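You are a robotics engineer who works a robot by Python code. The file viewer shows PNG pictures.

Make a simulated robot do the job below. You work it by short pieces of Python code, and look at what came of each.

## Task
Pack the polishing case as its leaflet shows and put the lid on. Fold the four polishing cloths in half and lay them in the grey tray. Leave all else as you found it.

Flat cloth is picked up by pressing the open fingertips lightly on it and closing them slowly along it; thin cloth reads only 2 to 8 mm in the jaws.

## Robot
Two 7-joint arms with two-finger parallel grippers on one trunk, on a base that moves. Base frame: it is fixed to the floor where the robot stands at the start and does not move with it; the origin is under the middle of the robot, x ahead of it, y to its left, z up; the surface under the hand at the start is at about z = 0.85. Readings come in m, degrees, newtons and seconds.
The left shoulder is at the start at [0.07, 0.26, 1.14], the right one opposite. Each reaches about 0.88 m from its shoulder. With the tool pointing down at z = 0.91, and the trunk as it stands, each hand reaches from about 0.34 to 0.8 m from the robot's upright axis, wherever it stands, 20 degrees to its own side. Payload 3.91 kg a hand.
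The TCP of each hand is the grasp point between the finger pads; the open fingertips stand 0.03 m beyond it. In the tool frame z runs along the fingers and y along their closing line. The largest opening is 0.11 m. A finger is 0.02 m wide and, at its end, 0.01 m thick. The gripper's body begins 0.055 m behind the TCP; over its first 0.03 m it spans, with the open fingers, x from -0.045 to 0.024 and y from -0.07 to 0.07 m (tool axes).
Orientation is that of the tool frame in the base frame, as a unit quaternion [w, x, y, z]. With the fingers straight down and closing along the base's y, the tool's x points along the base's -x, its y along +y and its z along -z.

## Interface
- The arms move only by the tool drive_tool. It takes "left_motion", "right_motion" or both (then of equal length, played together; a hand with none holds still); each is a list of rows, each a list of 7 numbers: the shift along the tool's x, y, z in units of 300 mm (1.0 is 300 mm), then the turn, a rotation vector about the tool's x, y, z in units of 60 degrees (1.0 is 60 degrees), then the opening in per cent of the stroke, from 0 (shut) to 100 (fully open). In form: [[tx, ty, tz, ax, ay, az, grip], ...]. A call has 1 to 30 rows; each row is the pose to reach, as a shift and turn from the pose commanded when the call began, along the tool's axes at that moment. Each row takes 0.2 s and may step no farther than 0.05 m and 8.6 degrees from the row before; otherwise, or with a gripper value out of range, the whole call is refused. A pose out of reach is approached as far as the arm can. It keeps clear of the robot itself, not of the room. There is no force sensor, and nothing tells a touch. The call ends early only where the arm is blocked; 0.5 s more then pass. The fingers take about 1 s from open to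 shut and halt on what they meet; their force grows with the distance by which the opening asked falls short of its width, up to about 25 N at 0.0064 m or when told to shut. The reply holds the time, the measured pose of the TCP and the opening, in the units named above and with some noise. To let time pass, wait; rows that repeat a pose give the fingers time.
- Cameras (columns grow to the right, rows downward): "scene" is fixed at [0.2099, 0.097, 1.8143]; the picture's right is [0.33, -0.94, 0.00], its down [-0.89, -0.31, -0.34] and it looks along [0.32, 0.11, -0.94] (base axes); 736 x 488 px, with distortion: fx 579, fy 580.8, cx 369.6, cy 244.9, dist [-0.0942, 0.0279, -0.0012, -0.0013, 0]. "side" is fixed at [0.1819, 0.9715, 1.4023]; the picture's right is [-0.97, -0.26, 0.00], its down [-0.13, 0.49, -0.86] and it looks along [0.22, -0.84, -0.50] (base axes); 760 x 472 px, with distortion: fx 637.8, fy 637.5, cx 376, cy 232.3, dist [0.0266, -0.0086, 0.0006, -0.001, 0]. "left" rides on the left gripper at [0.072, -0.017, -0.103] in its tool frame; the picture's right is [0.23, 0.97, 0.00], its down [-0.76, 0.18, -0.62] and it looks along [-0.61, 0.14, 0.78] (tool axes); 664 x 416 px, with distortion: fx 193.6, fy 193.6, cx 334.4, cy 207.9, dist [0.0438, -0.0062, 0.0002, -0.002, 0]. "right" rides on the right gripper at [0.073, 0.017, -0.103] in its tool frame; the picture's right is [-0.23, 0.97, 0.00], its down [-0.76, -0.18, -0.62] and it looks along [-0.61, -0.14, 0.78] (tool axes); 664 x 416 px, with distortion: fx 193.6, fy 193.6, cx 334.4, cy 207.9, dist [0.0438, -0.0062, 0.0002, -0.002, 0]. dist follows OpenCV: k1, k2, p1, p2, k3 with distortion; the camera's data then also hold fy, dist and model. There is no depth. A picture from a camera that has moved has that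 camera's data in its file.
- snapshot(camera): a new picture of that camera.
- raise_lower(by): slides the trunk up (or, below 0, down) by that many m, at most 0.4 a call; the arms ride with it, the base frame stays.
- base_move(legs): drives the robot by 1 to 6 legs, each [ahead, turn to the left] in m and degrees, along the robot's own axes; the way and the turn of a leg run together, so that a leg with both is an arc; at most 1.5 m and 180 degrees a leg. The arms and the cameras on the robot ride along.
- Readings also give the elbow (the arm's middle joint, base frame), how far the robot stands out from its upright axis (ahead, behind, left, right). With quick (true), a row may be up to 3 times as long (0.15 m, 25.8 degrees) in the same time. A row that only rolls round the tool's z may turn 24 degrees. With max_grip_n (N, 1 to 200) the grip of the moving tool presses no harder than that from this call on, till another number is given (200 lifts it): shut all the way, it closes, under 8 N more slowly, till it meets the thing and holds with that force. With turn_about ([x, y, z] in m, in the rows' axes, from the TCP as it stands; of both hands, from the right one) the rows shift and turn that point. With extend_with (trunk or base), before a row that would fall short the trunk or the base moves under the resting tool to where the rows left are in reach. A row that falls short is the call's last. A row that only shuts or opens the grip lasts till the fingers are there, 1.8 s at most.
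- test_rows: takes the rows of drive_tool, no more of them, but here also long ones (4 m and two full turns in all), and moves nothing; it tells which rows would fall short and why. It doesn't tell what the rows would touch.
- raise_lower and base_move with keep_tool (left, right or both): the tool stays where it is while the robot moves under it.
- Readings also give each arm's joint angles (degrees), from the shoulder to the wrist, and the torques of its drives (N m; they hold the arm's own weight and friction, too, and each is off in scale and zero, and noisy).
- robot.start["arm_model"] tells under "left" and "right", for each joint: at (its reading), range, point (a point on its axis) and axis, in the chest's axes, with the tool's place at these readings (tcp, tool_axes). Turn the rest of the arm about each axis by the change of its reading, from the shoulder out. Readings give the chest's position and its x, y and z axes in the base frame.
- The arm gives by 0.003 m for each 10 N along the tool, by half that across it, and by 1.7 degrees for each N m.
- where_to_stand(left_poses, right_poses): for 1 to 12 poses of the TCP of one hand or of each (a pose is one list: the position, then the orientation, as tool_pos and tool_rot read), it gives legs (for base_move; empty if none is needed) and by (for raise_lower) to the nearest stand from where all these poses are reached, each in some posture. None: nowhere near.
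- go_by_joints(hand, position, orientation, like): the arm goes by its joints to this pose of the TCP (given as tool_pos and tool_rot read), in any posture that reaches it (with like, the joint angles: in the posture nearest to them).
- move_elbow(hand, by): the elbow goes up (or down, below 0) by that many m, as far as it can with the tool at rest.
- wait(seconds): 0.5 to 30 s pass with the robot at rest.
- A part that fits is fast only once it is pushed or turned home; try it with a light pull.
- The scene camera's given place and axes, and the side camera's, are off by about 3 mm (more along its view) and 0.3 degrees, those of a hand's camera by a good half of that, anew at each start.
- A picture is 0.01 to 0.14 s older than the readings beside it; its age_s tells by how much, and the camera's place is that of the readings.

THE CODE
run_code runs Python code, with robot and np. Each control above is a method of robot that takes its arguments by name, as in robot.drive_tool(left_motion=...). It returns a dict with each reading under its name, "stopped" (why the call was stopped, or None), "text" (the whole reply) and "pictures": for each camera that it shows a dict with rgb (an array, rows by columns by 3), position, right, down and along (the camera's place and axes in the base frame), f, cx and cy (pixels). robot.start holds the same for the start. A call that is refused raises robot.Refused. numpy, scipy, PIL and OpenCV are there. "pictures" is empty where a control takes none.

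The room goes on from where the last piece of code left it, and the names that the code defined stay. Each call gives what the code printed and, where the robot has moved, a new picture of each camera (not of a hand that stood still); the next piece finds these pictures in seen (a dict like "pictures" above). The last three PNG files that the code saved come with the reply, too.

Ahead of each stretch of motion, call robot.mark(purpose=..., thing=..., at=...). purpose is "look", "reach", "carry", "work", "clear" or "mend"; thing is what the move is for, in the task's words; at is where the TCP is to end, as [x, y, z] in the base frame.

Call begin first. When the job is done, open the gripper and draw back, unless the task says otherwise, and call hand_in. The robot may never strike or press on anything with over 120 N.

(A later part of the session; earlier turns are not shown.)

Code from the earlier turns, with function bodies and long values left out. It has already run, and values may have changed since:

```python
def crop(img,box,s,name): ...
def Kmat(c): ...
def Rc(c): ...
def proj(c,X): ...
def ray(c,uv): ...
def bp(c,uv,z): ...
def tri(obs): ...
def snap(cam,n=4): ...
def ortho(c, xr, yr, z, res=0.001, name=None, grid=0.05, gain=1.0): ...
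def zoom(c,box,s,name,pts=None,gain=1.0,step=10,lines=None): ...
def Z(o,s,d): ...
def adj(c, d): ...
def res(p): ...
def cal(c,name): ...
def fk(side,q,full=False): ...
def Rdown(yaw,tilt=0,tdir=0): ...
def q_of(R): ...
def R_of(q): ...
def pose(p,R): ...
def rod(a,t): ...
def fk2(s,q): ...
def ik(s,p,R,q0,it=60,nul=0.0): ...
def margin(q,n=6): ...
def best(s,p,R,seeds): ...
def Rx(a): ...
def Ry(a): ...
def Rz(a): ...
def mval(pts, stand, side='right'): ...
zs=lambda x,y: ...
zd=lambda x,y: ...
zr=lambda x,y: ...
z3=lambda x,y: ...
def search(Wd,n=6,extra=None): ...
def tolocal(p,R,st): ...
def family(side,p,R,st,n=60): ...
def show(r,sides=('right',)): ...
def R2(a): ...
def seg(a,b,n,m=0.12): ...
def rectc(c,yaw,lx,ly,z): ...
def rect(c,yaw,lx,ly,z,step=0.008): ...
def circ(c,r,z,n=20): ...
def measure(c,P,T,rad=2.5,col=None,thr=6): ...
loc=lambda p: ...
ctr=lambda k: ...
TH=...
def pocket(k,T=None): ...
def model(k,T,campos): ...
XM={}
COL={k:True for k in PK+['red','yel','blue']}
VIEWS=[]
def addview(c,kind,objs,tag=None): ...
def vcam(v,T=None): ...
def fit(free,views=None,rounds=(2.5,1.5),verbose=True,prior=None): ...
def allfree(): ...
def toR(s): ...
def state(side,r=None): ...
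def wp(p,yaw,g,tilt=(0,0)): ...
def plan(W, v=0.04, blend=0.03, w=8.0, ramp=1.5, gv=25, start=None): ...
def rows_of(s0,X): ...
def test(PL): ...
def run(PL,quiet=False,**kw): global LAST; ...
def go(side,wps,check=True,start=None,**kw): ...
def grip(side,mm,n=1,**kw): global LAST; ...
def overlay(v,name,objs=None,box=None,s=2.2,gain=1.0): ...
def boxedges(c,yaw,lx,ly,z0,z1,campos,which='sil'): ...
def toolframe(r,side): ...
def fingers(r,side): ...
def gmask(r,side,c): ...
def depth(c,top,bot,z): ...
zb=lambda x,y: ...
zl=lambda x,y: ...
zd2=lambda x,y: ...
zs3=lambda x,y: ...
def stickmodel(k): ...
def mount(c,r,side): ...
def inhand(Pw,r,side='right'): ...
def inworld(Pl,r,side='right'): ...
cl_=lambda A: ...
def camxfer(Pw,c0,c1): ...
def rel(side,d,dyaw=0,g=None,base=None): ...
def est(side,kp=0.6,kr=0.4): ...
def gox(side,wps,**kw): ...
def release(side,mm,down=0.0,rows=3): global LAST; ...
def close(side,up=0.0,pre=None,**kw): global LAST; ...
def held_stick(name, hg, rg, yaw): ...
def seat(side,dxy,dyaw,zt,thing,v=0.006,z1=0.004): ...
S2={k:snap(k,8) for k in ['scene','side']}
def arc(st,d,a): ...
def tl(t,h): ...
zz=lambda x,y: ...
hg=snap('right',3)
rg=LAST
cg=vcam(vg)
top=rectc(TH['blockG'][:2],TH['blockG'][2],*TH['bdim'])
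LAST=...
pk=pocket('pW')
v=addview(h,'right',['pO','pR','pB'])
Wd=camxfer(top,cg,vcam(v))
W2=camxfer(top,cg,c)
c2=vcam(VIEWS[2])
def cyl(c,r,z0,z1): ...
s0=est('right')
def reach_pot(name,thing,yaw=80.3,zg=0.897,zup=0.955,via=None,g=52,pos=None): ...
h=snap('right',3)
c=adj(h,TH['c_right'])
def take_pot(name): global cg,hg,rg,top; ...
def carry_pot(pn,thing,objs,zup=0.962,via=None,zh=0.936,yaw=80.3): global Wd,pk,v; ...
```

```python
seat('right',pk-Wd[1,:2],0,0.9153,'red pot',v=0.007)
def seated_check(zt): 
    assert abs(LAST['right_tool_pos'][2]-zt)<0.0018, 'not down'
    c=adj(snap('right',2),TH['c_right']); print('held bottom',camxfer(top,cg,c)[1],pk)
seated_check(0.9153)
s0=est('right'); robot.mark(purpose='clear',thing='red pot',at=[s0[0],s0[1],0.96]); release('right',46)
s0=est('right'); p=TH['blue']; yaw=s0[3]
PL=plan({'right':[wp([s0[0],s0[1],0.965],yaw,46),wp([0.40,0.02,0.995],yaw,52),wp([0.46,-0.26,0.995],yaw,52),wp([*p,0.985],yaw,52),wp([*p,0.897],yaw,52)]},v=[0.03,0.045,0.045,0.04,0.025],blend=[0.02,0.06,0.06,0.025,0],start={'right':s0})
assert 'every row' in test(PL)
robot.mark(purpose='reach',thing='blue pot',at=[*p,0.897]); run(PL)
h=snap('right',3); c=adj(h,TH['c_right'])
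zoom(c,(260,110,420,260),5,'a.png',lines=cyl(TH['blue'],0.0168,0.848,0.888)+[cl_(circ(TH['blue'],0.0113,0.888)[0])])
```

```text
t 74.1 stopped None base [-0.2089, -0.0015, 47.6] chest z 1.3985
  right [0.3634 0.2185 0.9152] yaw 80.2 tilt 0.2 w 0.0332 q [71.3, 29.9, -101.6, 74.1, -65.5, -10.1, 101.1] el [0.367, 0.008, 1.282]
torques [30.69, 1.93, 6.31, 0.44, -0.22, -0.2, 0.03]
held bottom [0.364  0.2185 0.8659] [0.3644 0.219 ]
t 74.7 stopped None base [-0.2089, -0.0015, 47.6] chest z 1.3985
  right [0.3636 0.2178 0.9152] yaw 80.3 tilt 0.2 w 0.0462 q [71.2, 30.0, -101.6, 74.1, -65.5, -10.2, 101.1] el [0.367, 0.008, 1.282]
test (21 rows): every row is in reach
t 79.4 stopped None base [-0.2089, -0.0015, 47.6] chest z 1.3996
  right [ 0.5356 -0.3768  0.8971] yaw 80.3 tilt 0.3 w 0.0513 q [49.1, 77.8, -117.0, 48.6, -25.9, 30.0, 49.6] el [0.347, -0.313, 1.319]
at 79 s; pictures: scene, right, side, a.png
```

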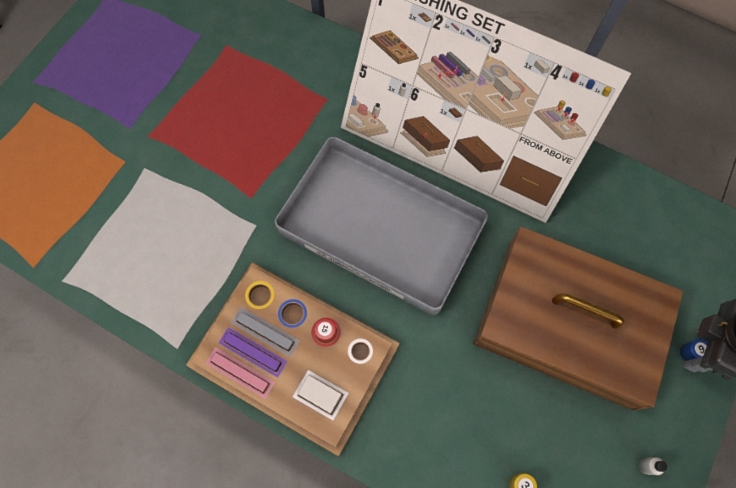

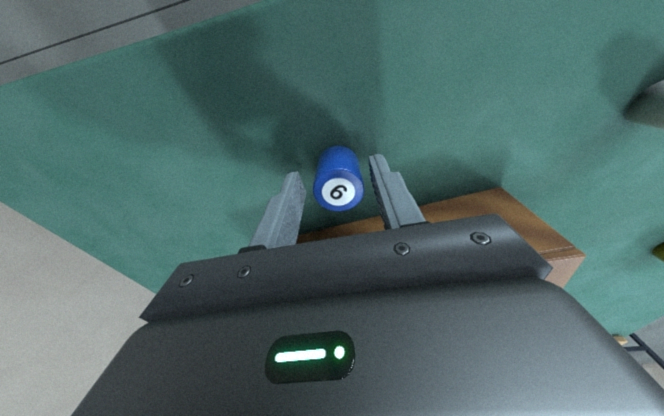

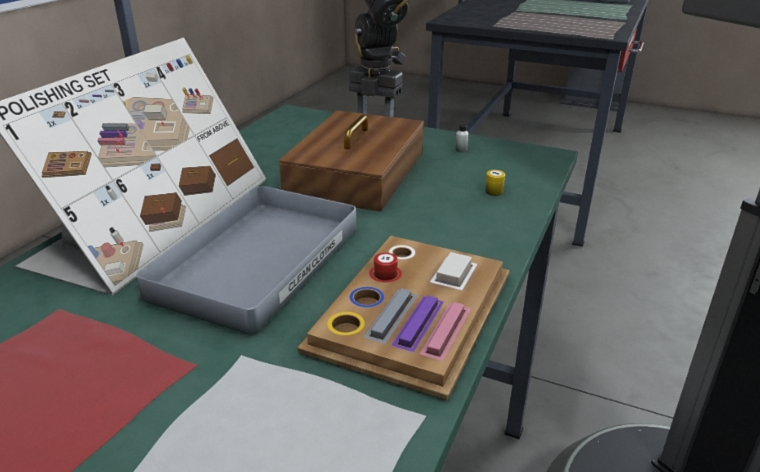

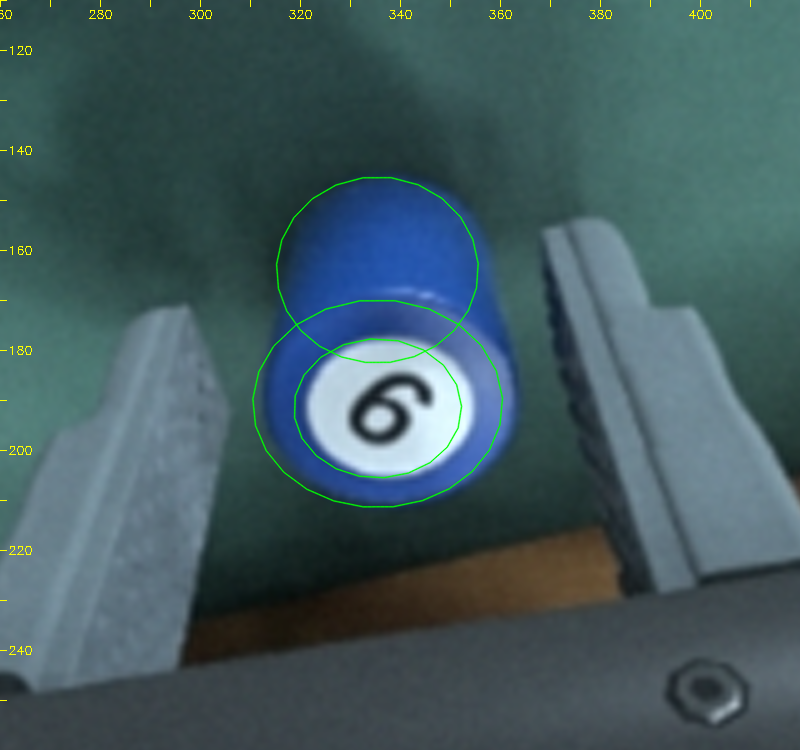

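```python
take_pot('blue')
def carry_via(pn,thing,objs,pts,zh=0.936,zup=0.975,yaw=80.3,zend=0.915):
    global v,Wd,pk
    pk=pocket(pn); s0=est('right'); gy=state('right',rg)[3]; yaw=yaw+360*np.round((s0[3]-yaw)/360)
    tp=pk-R2(yaw-gy)@(top[0,:2]-np.array(rg['right_tool_pos'][:2]))
    W=[wp([s0[0],s0[1],pts[0]],s0[3],0)]+[wp(q,yaw,0) for q in pts[1:]]+[wp([*tp,zup],yaw,0),wp([*tp,zh],yaw,0)]
    n=len(W); PL=plan({'right':W},v=[0.03]+[0.045]*(n-2)+[0.016],blend=[0.02]+[0.05]*(n-3)+[0.015,0],start={'right':s0})
    assert 'every row' in test(PL)
    robot.mark(purpose='carry',thing=thing,at=[*tp,zend]); run(PL)
    h=snap('right',4); v=addview(h,'right',objs); v['mask']=gmask(LAST,'right',vcam(v))
    if objs: fit([v['id']],views=[v],rounds=(2.5,1.5))
    Wd=camxfer(top,cg,vcam(v)); print(Wd,pk,'torques',LAST['right_joint torques'])
    r_=0.017 if pn!='pO' else 0.0125
    zoom(vcam(v),(260,90,420,250),5,'a.png',lines=[cl_(circ(Wd[0],0.0113 if pn!='pO' else 0.007,Wd[0,2])[0]),cl_(circ(Wd[1],r_,Wd[1,2])[0]),cl_(circ(pk,TH['lay'][20 if pn!='pO' else 21],TH['case'][3])[0])])
carry_via('pB','blue pot',['pO','pY'],[0.998,(0.455,-0.26,1.0),(0.40,0.03,0.995)])
```

```text
t 80.6 stopped None base [-0.2089, -0.0015, 47.6] chest z 1.3996
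  right [ 0.5356 -0.3768  0.8968] yaw 80.3 tilt 0.3 w 0.0334 q [49.0, 77.8, -116.9, 48.6, -25.9, 30.0, 49.6] el [0.347, -0.313, 1.319]
v999 right potG:20/0.15
potG [ 0.5362 -0.3762] sd [0.0001 0.0001]
test (23 rows): every row is in reach
t 85.7 stopped None base [-0.2089, -0.0015, 47.6] chest z 1.3991
  right [0.375  0.2822 0.9357] yaw 80.3 tilt 0.2 w 0.0334 q [74.7, 20.0, -103.1, 57.9, -67.0, -2.7, 96.4] el [0.34, 0.07, 1.296]
v19 right pY:8/0.12
v19 [-0.   0.4  0.1] [-0.03 -0.    0.  ]
[[0.3758 0.2832 0.9273]
 [0.3756 0.283  0.8873]] [0.3751 0.2821] torques [34.14, 0.83, 5.1, 0.08, -0.34, -0.19, 0.13]
at 86 s; pictures: scene, right, side, a.png
```

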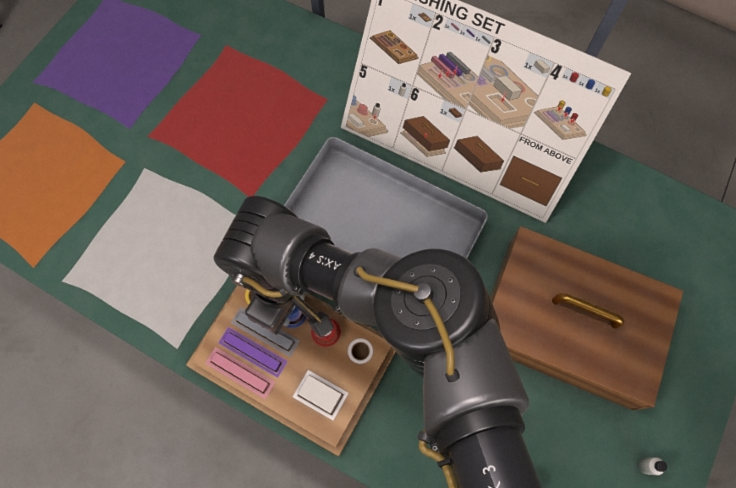

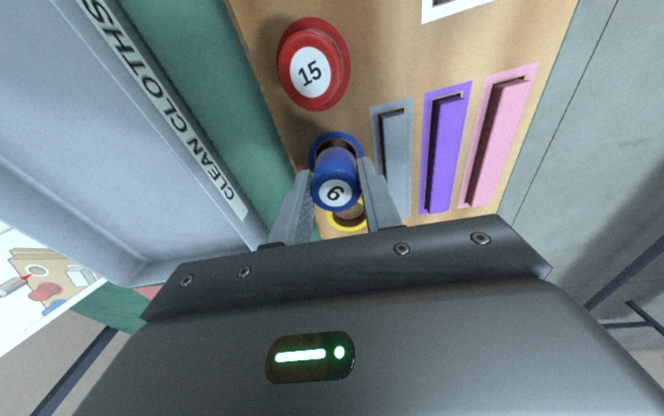

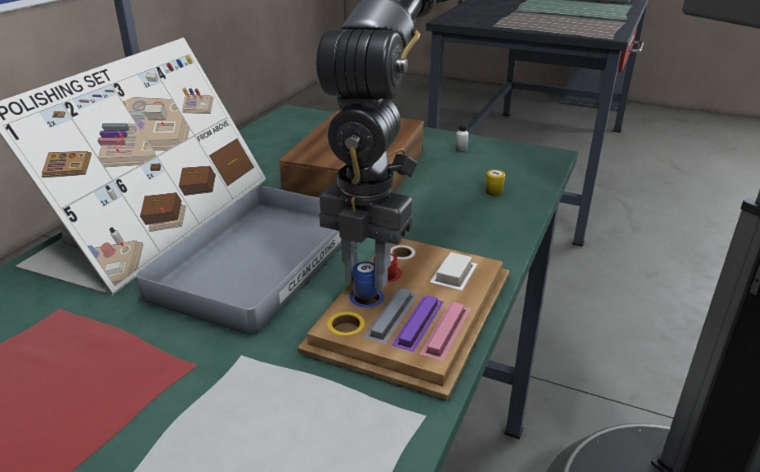

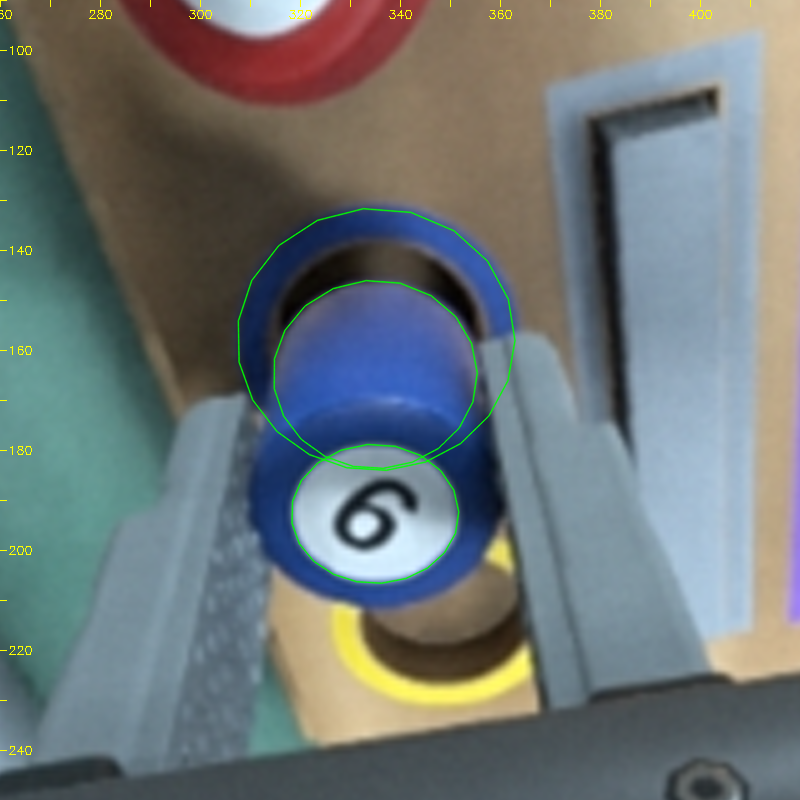

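```python
seat('right',(pk-Wd[1,:2])*0.8,0,0.9148,'blue pot',v=0.007)
seated_check(0.9148)
s0=est('right'); robot.mark(purpose='clear',thing='blue pot',at=[s0[0],s0[1],0.96]); release('right',45)
reach_pot('yel','yellow pot',zup=0.957)
h=snap('right',3); c=adj(h,TH['c_right'])
zoom(c,(260,110,420,260),5,'a.png',lines=cyl(TH['yel'],0.0168,0.848,0.888)+[cl_(circ(TH['yel'],0.0113,0.888)[0])])
```

```text
t 86.9 stopped None base [-0.2089, -0.0015, 47.6] chest z 1.3991
  right [0.3744 0.2816 0.9149] yaw 80.3 tilt 0.2 w 0.0334 q [72.7, 18.7, -103.8, 54.5, -65.0, -2.5, 94.6] el [0.333, 0.075, 1.282]
torques [33.62, 1.04, 4.89, -0.04, -0.2, -0.25, 0.11]
held bottom [0.3749 0.2819 0.8662] [0.3751 0.2821]
t 87.7 stopped None base [-0.2089, -0.0015, 47.6] chest z 1.3991
  right [0.3743 0.2817 0.9147] yaw 80.3 tilt 0.2 w 0.0453 q [72.6, 18.6, -103.8, 54.4, -65.0, -2.5, 94.6] el [0.333, 0.075, 1.282]
test (15 rows): every row is in reach
t 91.3 stopped None base [-0.2089, -0.0015, 47.6] chest z 1.3991
  right [ 0.2406 -0.1489  0.8967] yaw 80.5 tilt 0.3 w 0.0519 q [47.7, 77.5, -111.9, 124.7, -34.2, -38.8, 85.4] el [0.348, -0.311, 1.316]
at 91 s; pictures: scene, right, side, a.png
```

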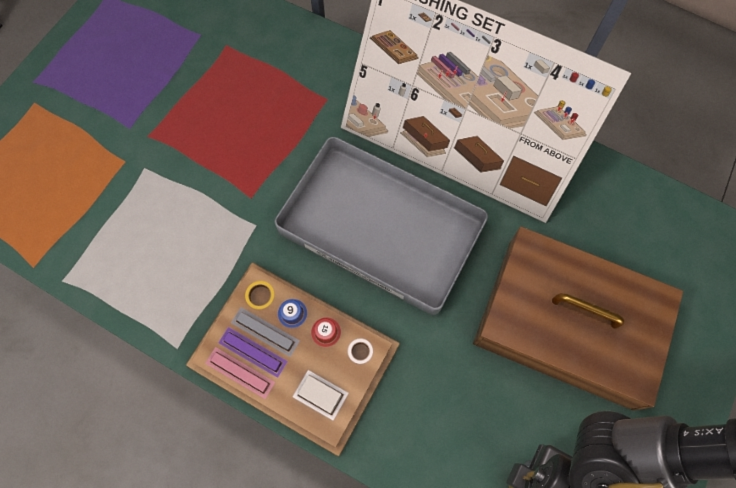

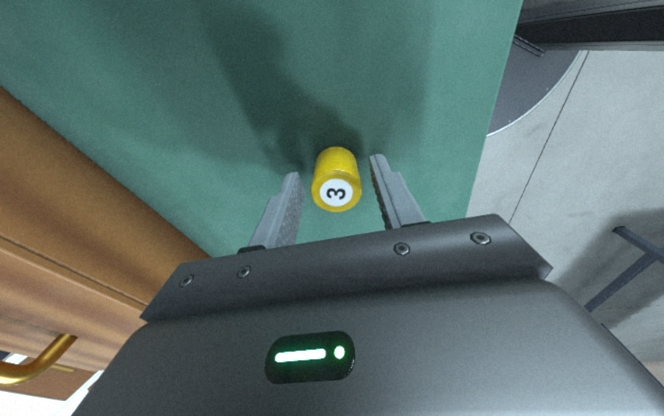

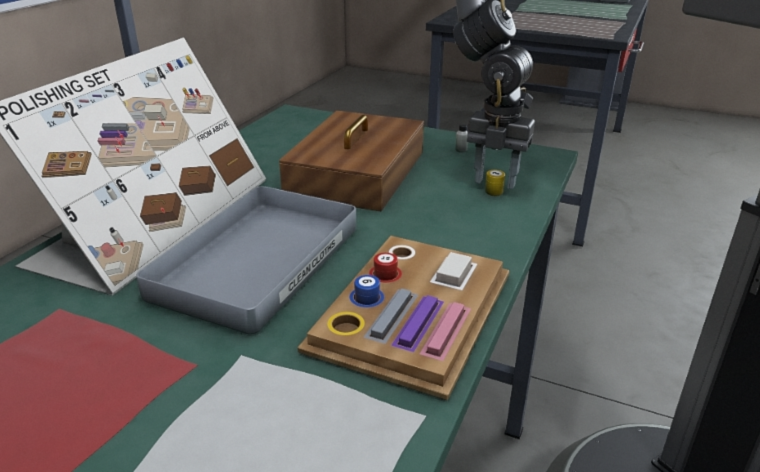

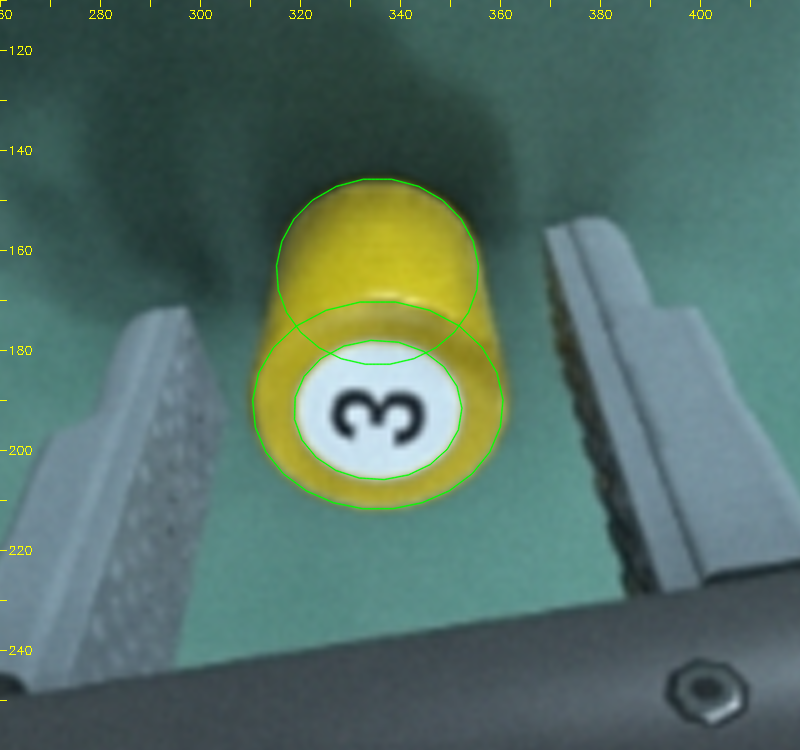

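```python
take_pot('yel')
carry_via('pY','yellow pot',['pY'],[0.945,(0.31,0.08,0.975)])
```

```text
t 92.3 stopped None base [-0.2089, -0.0015, 47.6] chest z 1.3991
  right [ 0.2406 -0.1488  0.8968] yaw 80.5 tilt 0.3 w 0.0334 q [47.7, 77.5, -111.9, 124.7, -34.2, -38.8, 85.4] el [0.348, -0.311, 1.316]
v999 right potG:20/0.23
potG [ 0.2409 -0.1488] sd [0.0001 0.0001]
test (17 rows): every row is in reach
t 96.4 stopped None base [-0.2089, -0.0015, 47.6] chest z 1.3987
  right [0.3865 0.3454 0.9361] yaw 80.3 tilt nan w 0.0334 q [75.4, 1.8, -118.2, 25.1, -63.3, 18.3, 88.7] el [0.262, 0.158, 1.289]
v20 right pY:10/0.14
v20 [0.1 0.6 0.3] [-0.04  0.    0.  ]
[[0.387  0.3459 0.9277]
 [0.3869 0.3459 0.8877]] [0.3858 0.3451] torques [36.13, 0.31, 1.4, -1.72, -0.21, -0.18, 0.02]
at 96 s; pictures: scene, right, side, a.png
```

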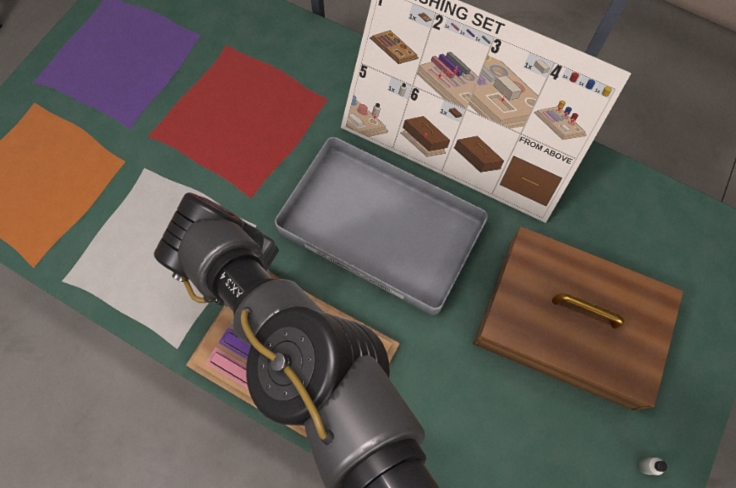

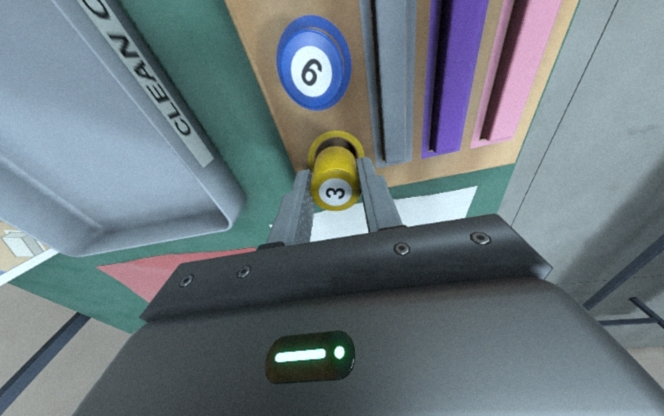

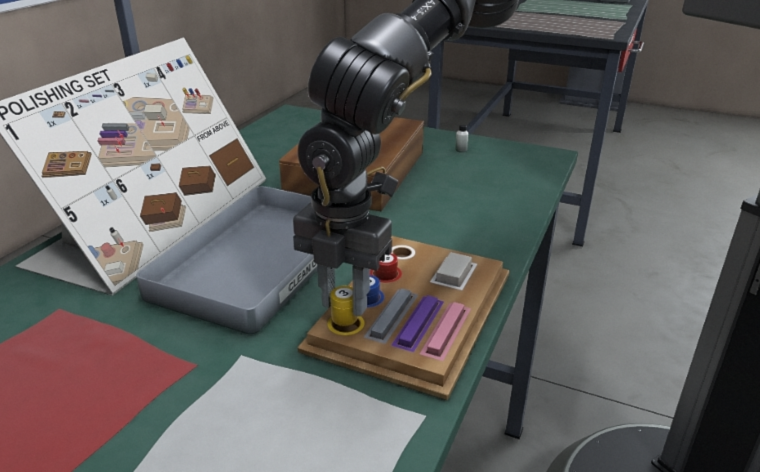

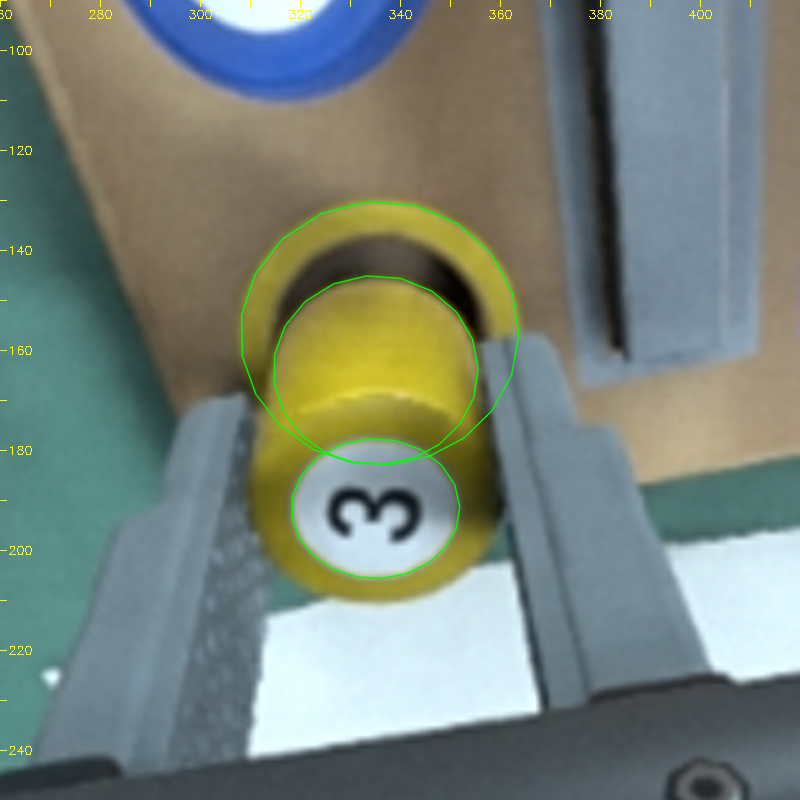

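```python
s0=est('right'); assert 'every row' in test(plan({'right':[rel('right',[-.001,-.0007,-0.0213],base=s0)]},v=0.007,start={'right':s0}))
seat('right',(pk-Wd[1,:2])*0.85,0,0.9148,'yellow pot',v=0.007)
seated_check(0.9148)
s0=est('right'); robot.mark(purpose='clear',thing='yellow pot',at=[s0[0],s0[1],0.96]); release('right',45)
reach_pot('bot','white bottle',zup=0.965,g=48)
h=snap('right',3); c=adj(h,TH['c_right'])
zoom(c,(260,110,420,260),6,'a.png',lines=cyl(TH['bot'],0.0125,0.848,0.887)+cyl(TH['bot'],0.007,0.894,TH['bot'][2]))
```

```text
test (5 rows): every row is in reach
t 97.9 stopped None base [-0.2089, -0.0015, 47.6] chest z 1.3987
  right [0.3853 0.3443 0.9147] yaw 80.3 tilt nan w 0.0334 q [72.5, -1.7, -125.9, 18.2, -59.4, 25.5, 90.1] el [0.241, 0.165, 1.268]
torques [34.99, -0.46, 0.58, -2.21, -0.37, -0.15, -0.05]
held bottom [0.3854 0.344  0.8661] [0.3858 0.3451]
t 98.9 stopped None base [-0.2089, -0.0015, 47.6] chest z 1.3987
  right [0.3852 0.3443 0.9145] yaw 80.3 tilt nan w 0.0453 q [72.4, -1.8, -126.5, 18.0, -59.2, 26.0, 90.3] el [0.24, 0.166, 1.267]
test (21 rows): every row is in reach
t 103.9 stopped None base [-0.2089, -0.0015, 47.6] chest z 1.3973
  right [ 0.3299 -0.3377  0.8967] yaw 80.2 tilt 0.2 w 0.0473 q [51.7, 95.4, -126.6, 101.9, -15.4, -7.9, 56.5] el [0.297, -0.391, 1.389]
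at 104 s; pictures: scene, right, side, a.png
```

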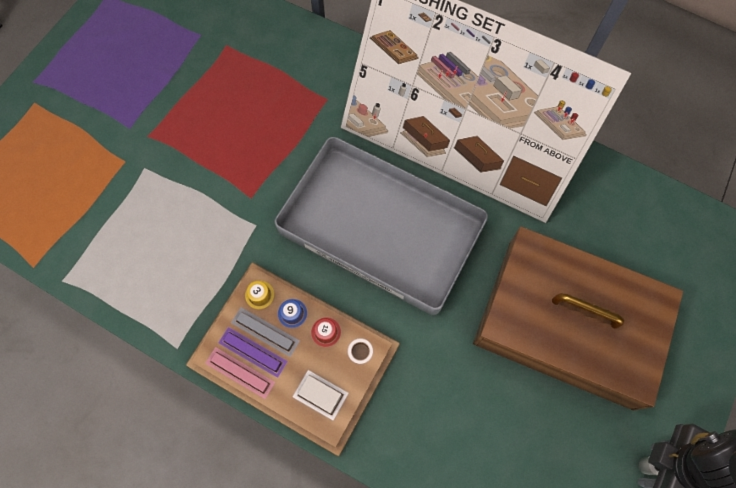

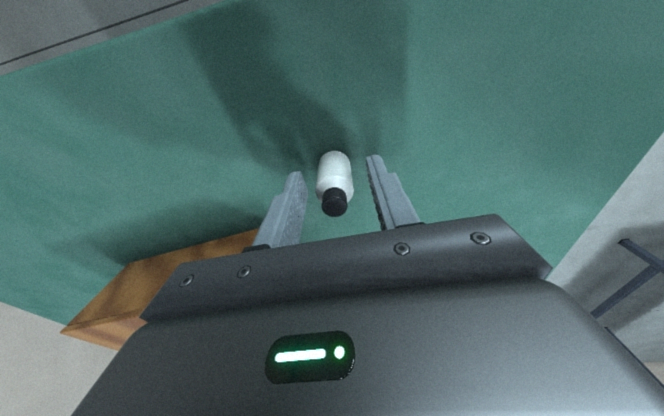

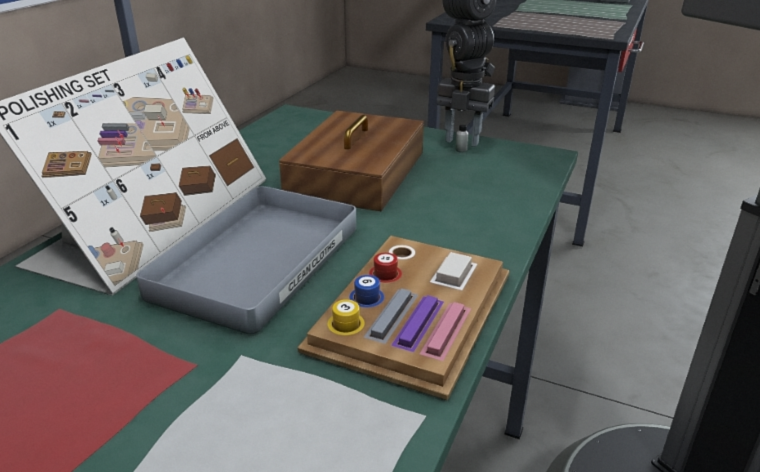

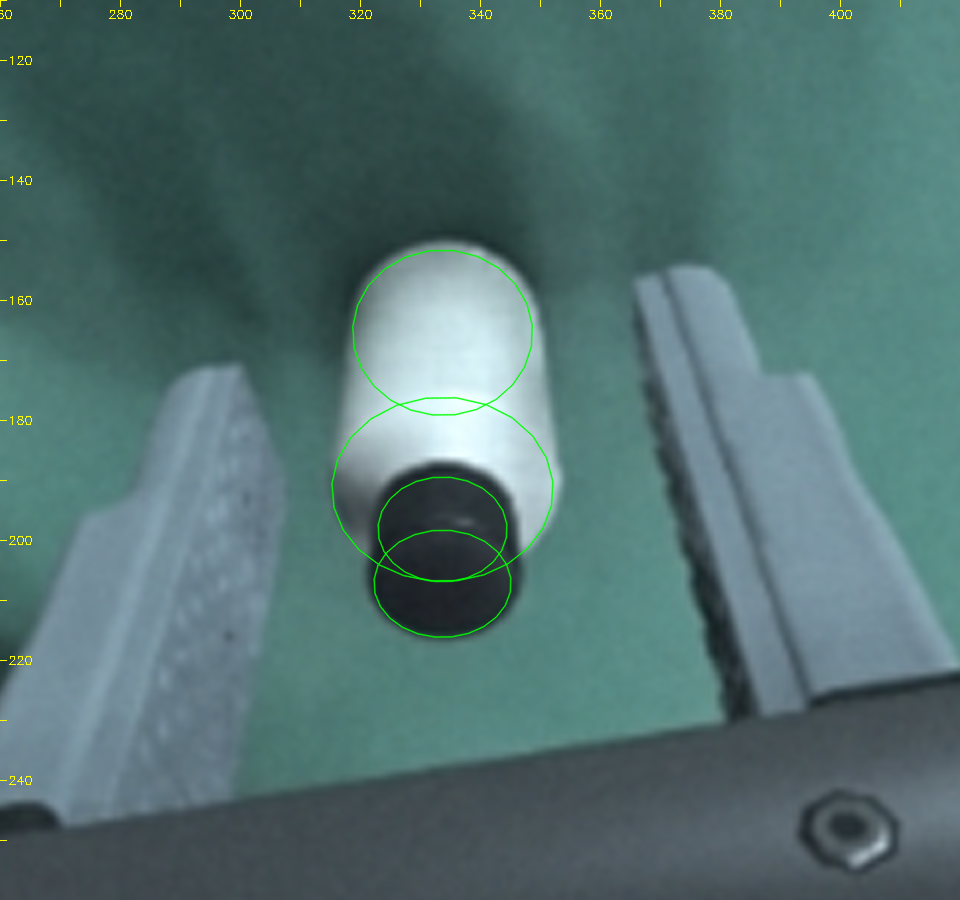

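```python
S3={k:snap(k,8) for k in ['scene','side']}
close('right'); assert 0.02<LAST['right_width']<0.03
hg=snap('right',3); rg=LAST; cg=adj(hg,TH['c_right'])
rb=(LAST['right_width']+0.0007)/2
def botmodel(T,cp):
    a=np.radians(state('right',rg)[3]+180+np.linspace(-60,60,12)); c=T['botG']
    P1=np.c_[c[0]+rb*np.cos(a),c[1]+rb*np.sin(a),np.full(12,0.8485)]; T1=np.c_[-np.sin(a),np.cos(a),0*a]
    return P1,T1
XM['botG']=botmodel; TH['botG']=np.array(rg['right_tool_pos'][:2]); vg=dict(c=hg,kind='right',objs=['botG'],id='v999'); TH['v999']=np.zeros(6)
fit(['botG'],views=[vg],rounds=(3,1.5)); print(rg['right_tool_pos'],rb)
top=np.array([[*TH['botG'],0.9035],[*TH['botG'],0.8485]])
zoom(cg,(260,110,420,260),5,'b.png',lines=cyl(TH['botG'],rb,0.8485,0.887)+cyl(TH['botG'],0.0077,0.894,0.9025))
carry_via('pO','white bottle',['pO'],[0.955],zup=0.96,zend=0.917)
```

```text
t 104.8 stopped None base [-0.2089, -0.0015, 47.6] chest z 1.3973
  right [ 0.33   -0.3378  0.8966] yaw 80.2 tilt 0.2 w 0.0244 q [51.7, 95.3, -126.6, 101.8, -15.4, -7.9, 56.5] el [0.297, -0.391, 1.389]
v999 right botG:12/0.06
botG [ 0.3301 -0.3383] sd [0.0002 0.0001]
[0.33, -0.3378, 0.8966] 0.01255
test (16 rows): every row is in reach
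t 108.5 stopped None base [-0.2089, -0.0015, 47.6] chest z 1.3994
  right [0.3537 0.1569 0.9355] yaw 80.2 tilt 0.1 w 0.0244 q [69.5, 40.5, -97.2, 90.0, -69.1, -15.4, 105.2] el [0.387, -0.058, 1.288]
v21 right pO:10/0.07
v21 [-0.4  0.  -0.1] [ 0.   -0.03 -0.01]
[[0.3542 0.1561 0.9426]
 [0.3543 0.156  0.8876]] [0.3536 0.1558] torques [27.74, 3.31, 6.77, 1.04, -0.29, -0.18, 0.11]
at 109 s; pictures: scene, right, side, b.png, a.png
```

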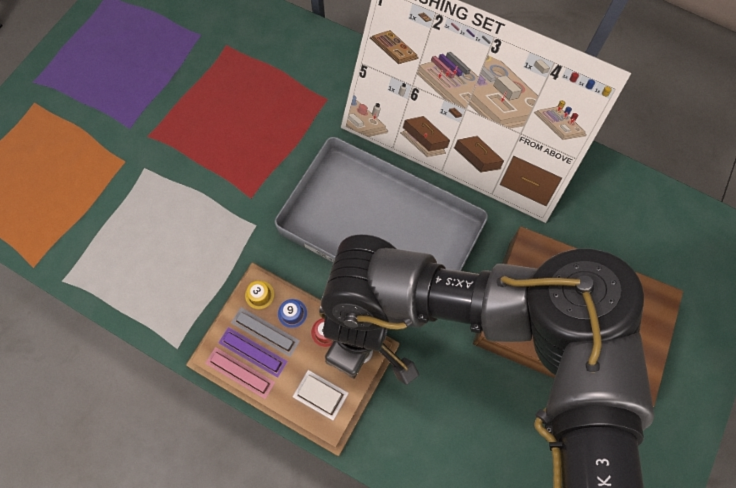

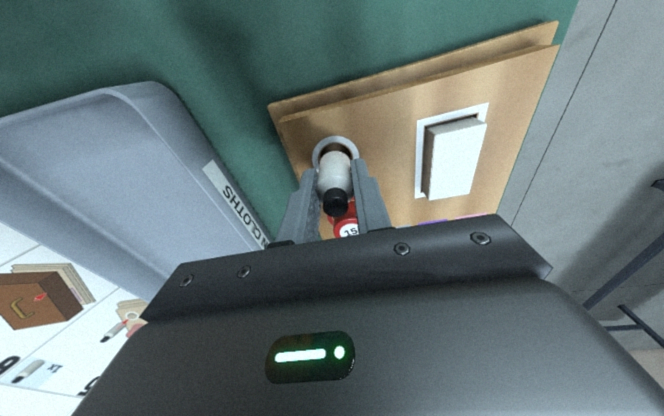

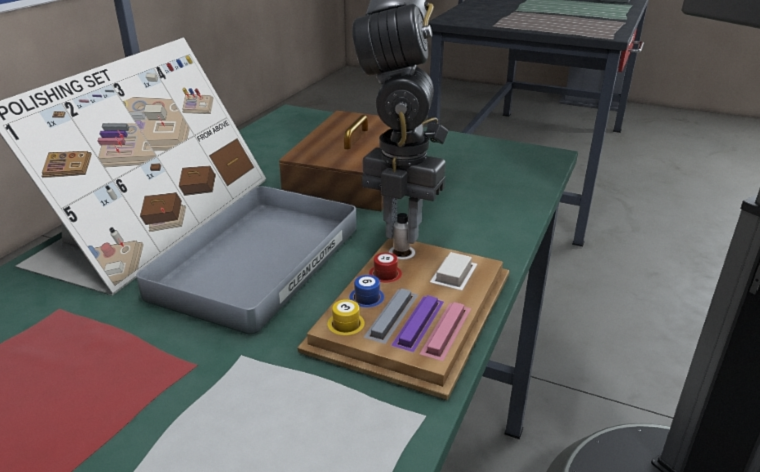

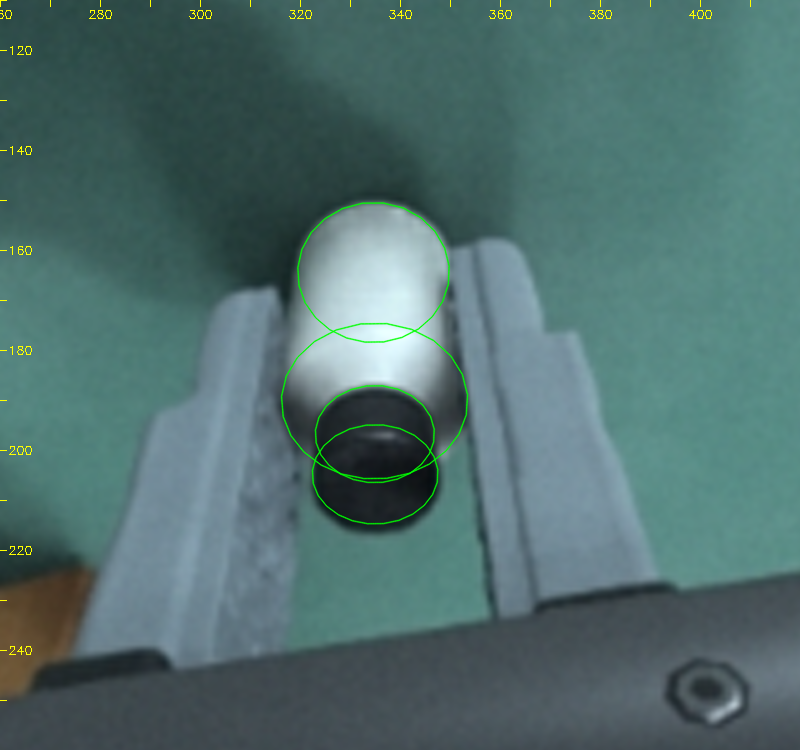

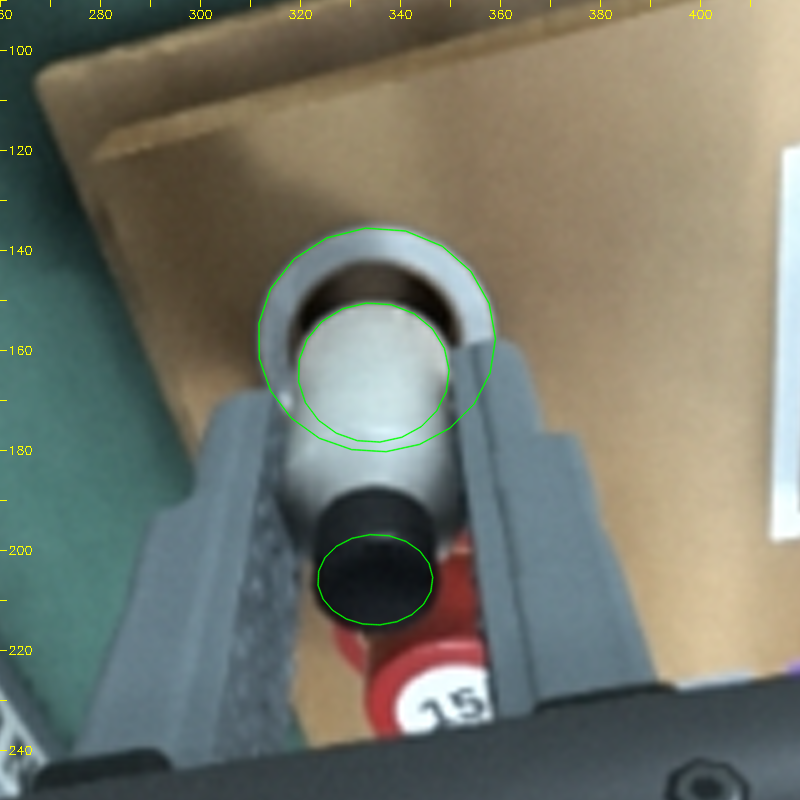

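```python
seat('right',(pk-Wd[1,:2]),0,0.9152,'white bottle',v=0.007)
seated_check(0.9152)
vb=v
TH['lid']=np.array([0.5205,-0.1645,-3.6]); TH['ldim']=np.array([0.203,0.286,0.9225])
TH['rim']=np.array([0.0,0.0,0.183,0.270]); TH['flg']=np.array([0.203,0.290,0.858])
def casec(T): return T['case'][:2]+R2(T['case'][2])@T['rim'][:2]
sc3=adj(S3['scene'],TH['c_scene']); sd3=adj(S3['side'],TH['c_side'])
zoom(sc3,(460,210,700,420),5,'a.png',gain=1.3)
zoom(sd3,(270,100,440,220),8,'b.png',gain=1.5)
ortho(sc3,(0.17,0.46),(0.08,0.45),TH['case'][3],0.0003,'c.png',grid=0.02,gain=1.2).shape
```

```text
t 109.8 stopped None base [-0.2089, -0.0015, 47.6] chest z 1.3994
  right [0.3533 0.156  0.9152] yaw 80.2 tilt 0.0 w 0.0244 q [67.4, 39.6, -97.6, 87.3, -66.7, -16.1, 103.1] el [0.383, -0.056, 1.276]
torques [26.99, 3.87, 6.79, 1.32, -0.21, -0.22, 0.05]
held bottom [0.3535 0.1553 0.8672] [0.3536 0.1558]
at 110 s; pictures: scene, right, side, a.png, b.png, c.png
```

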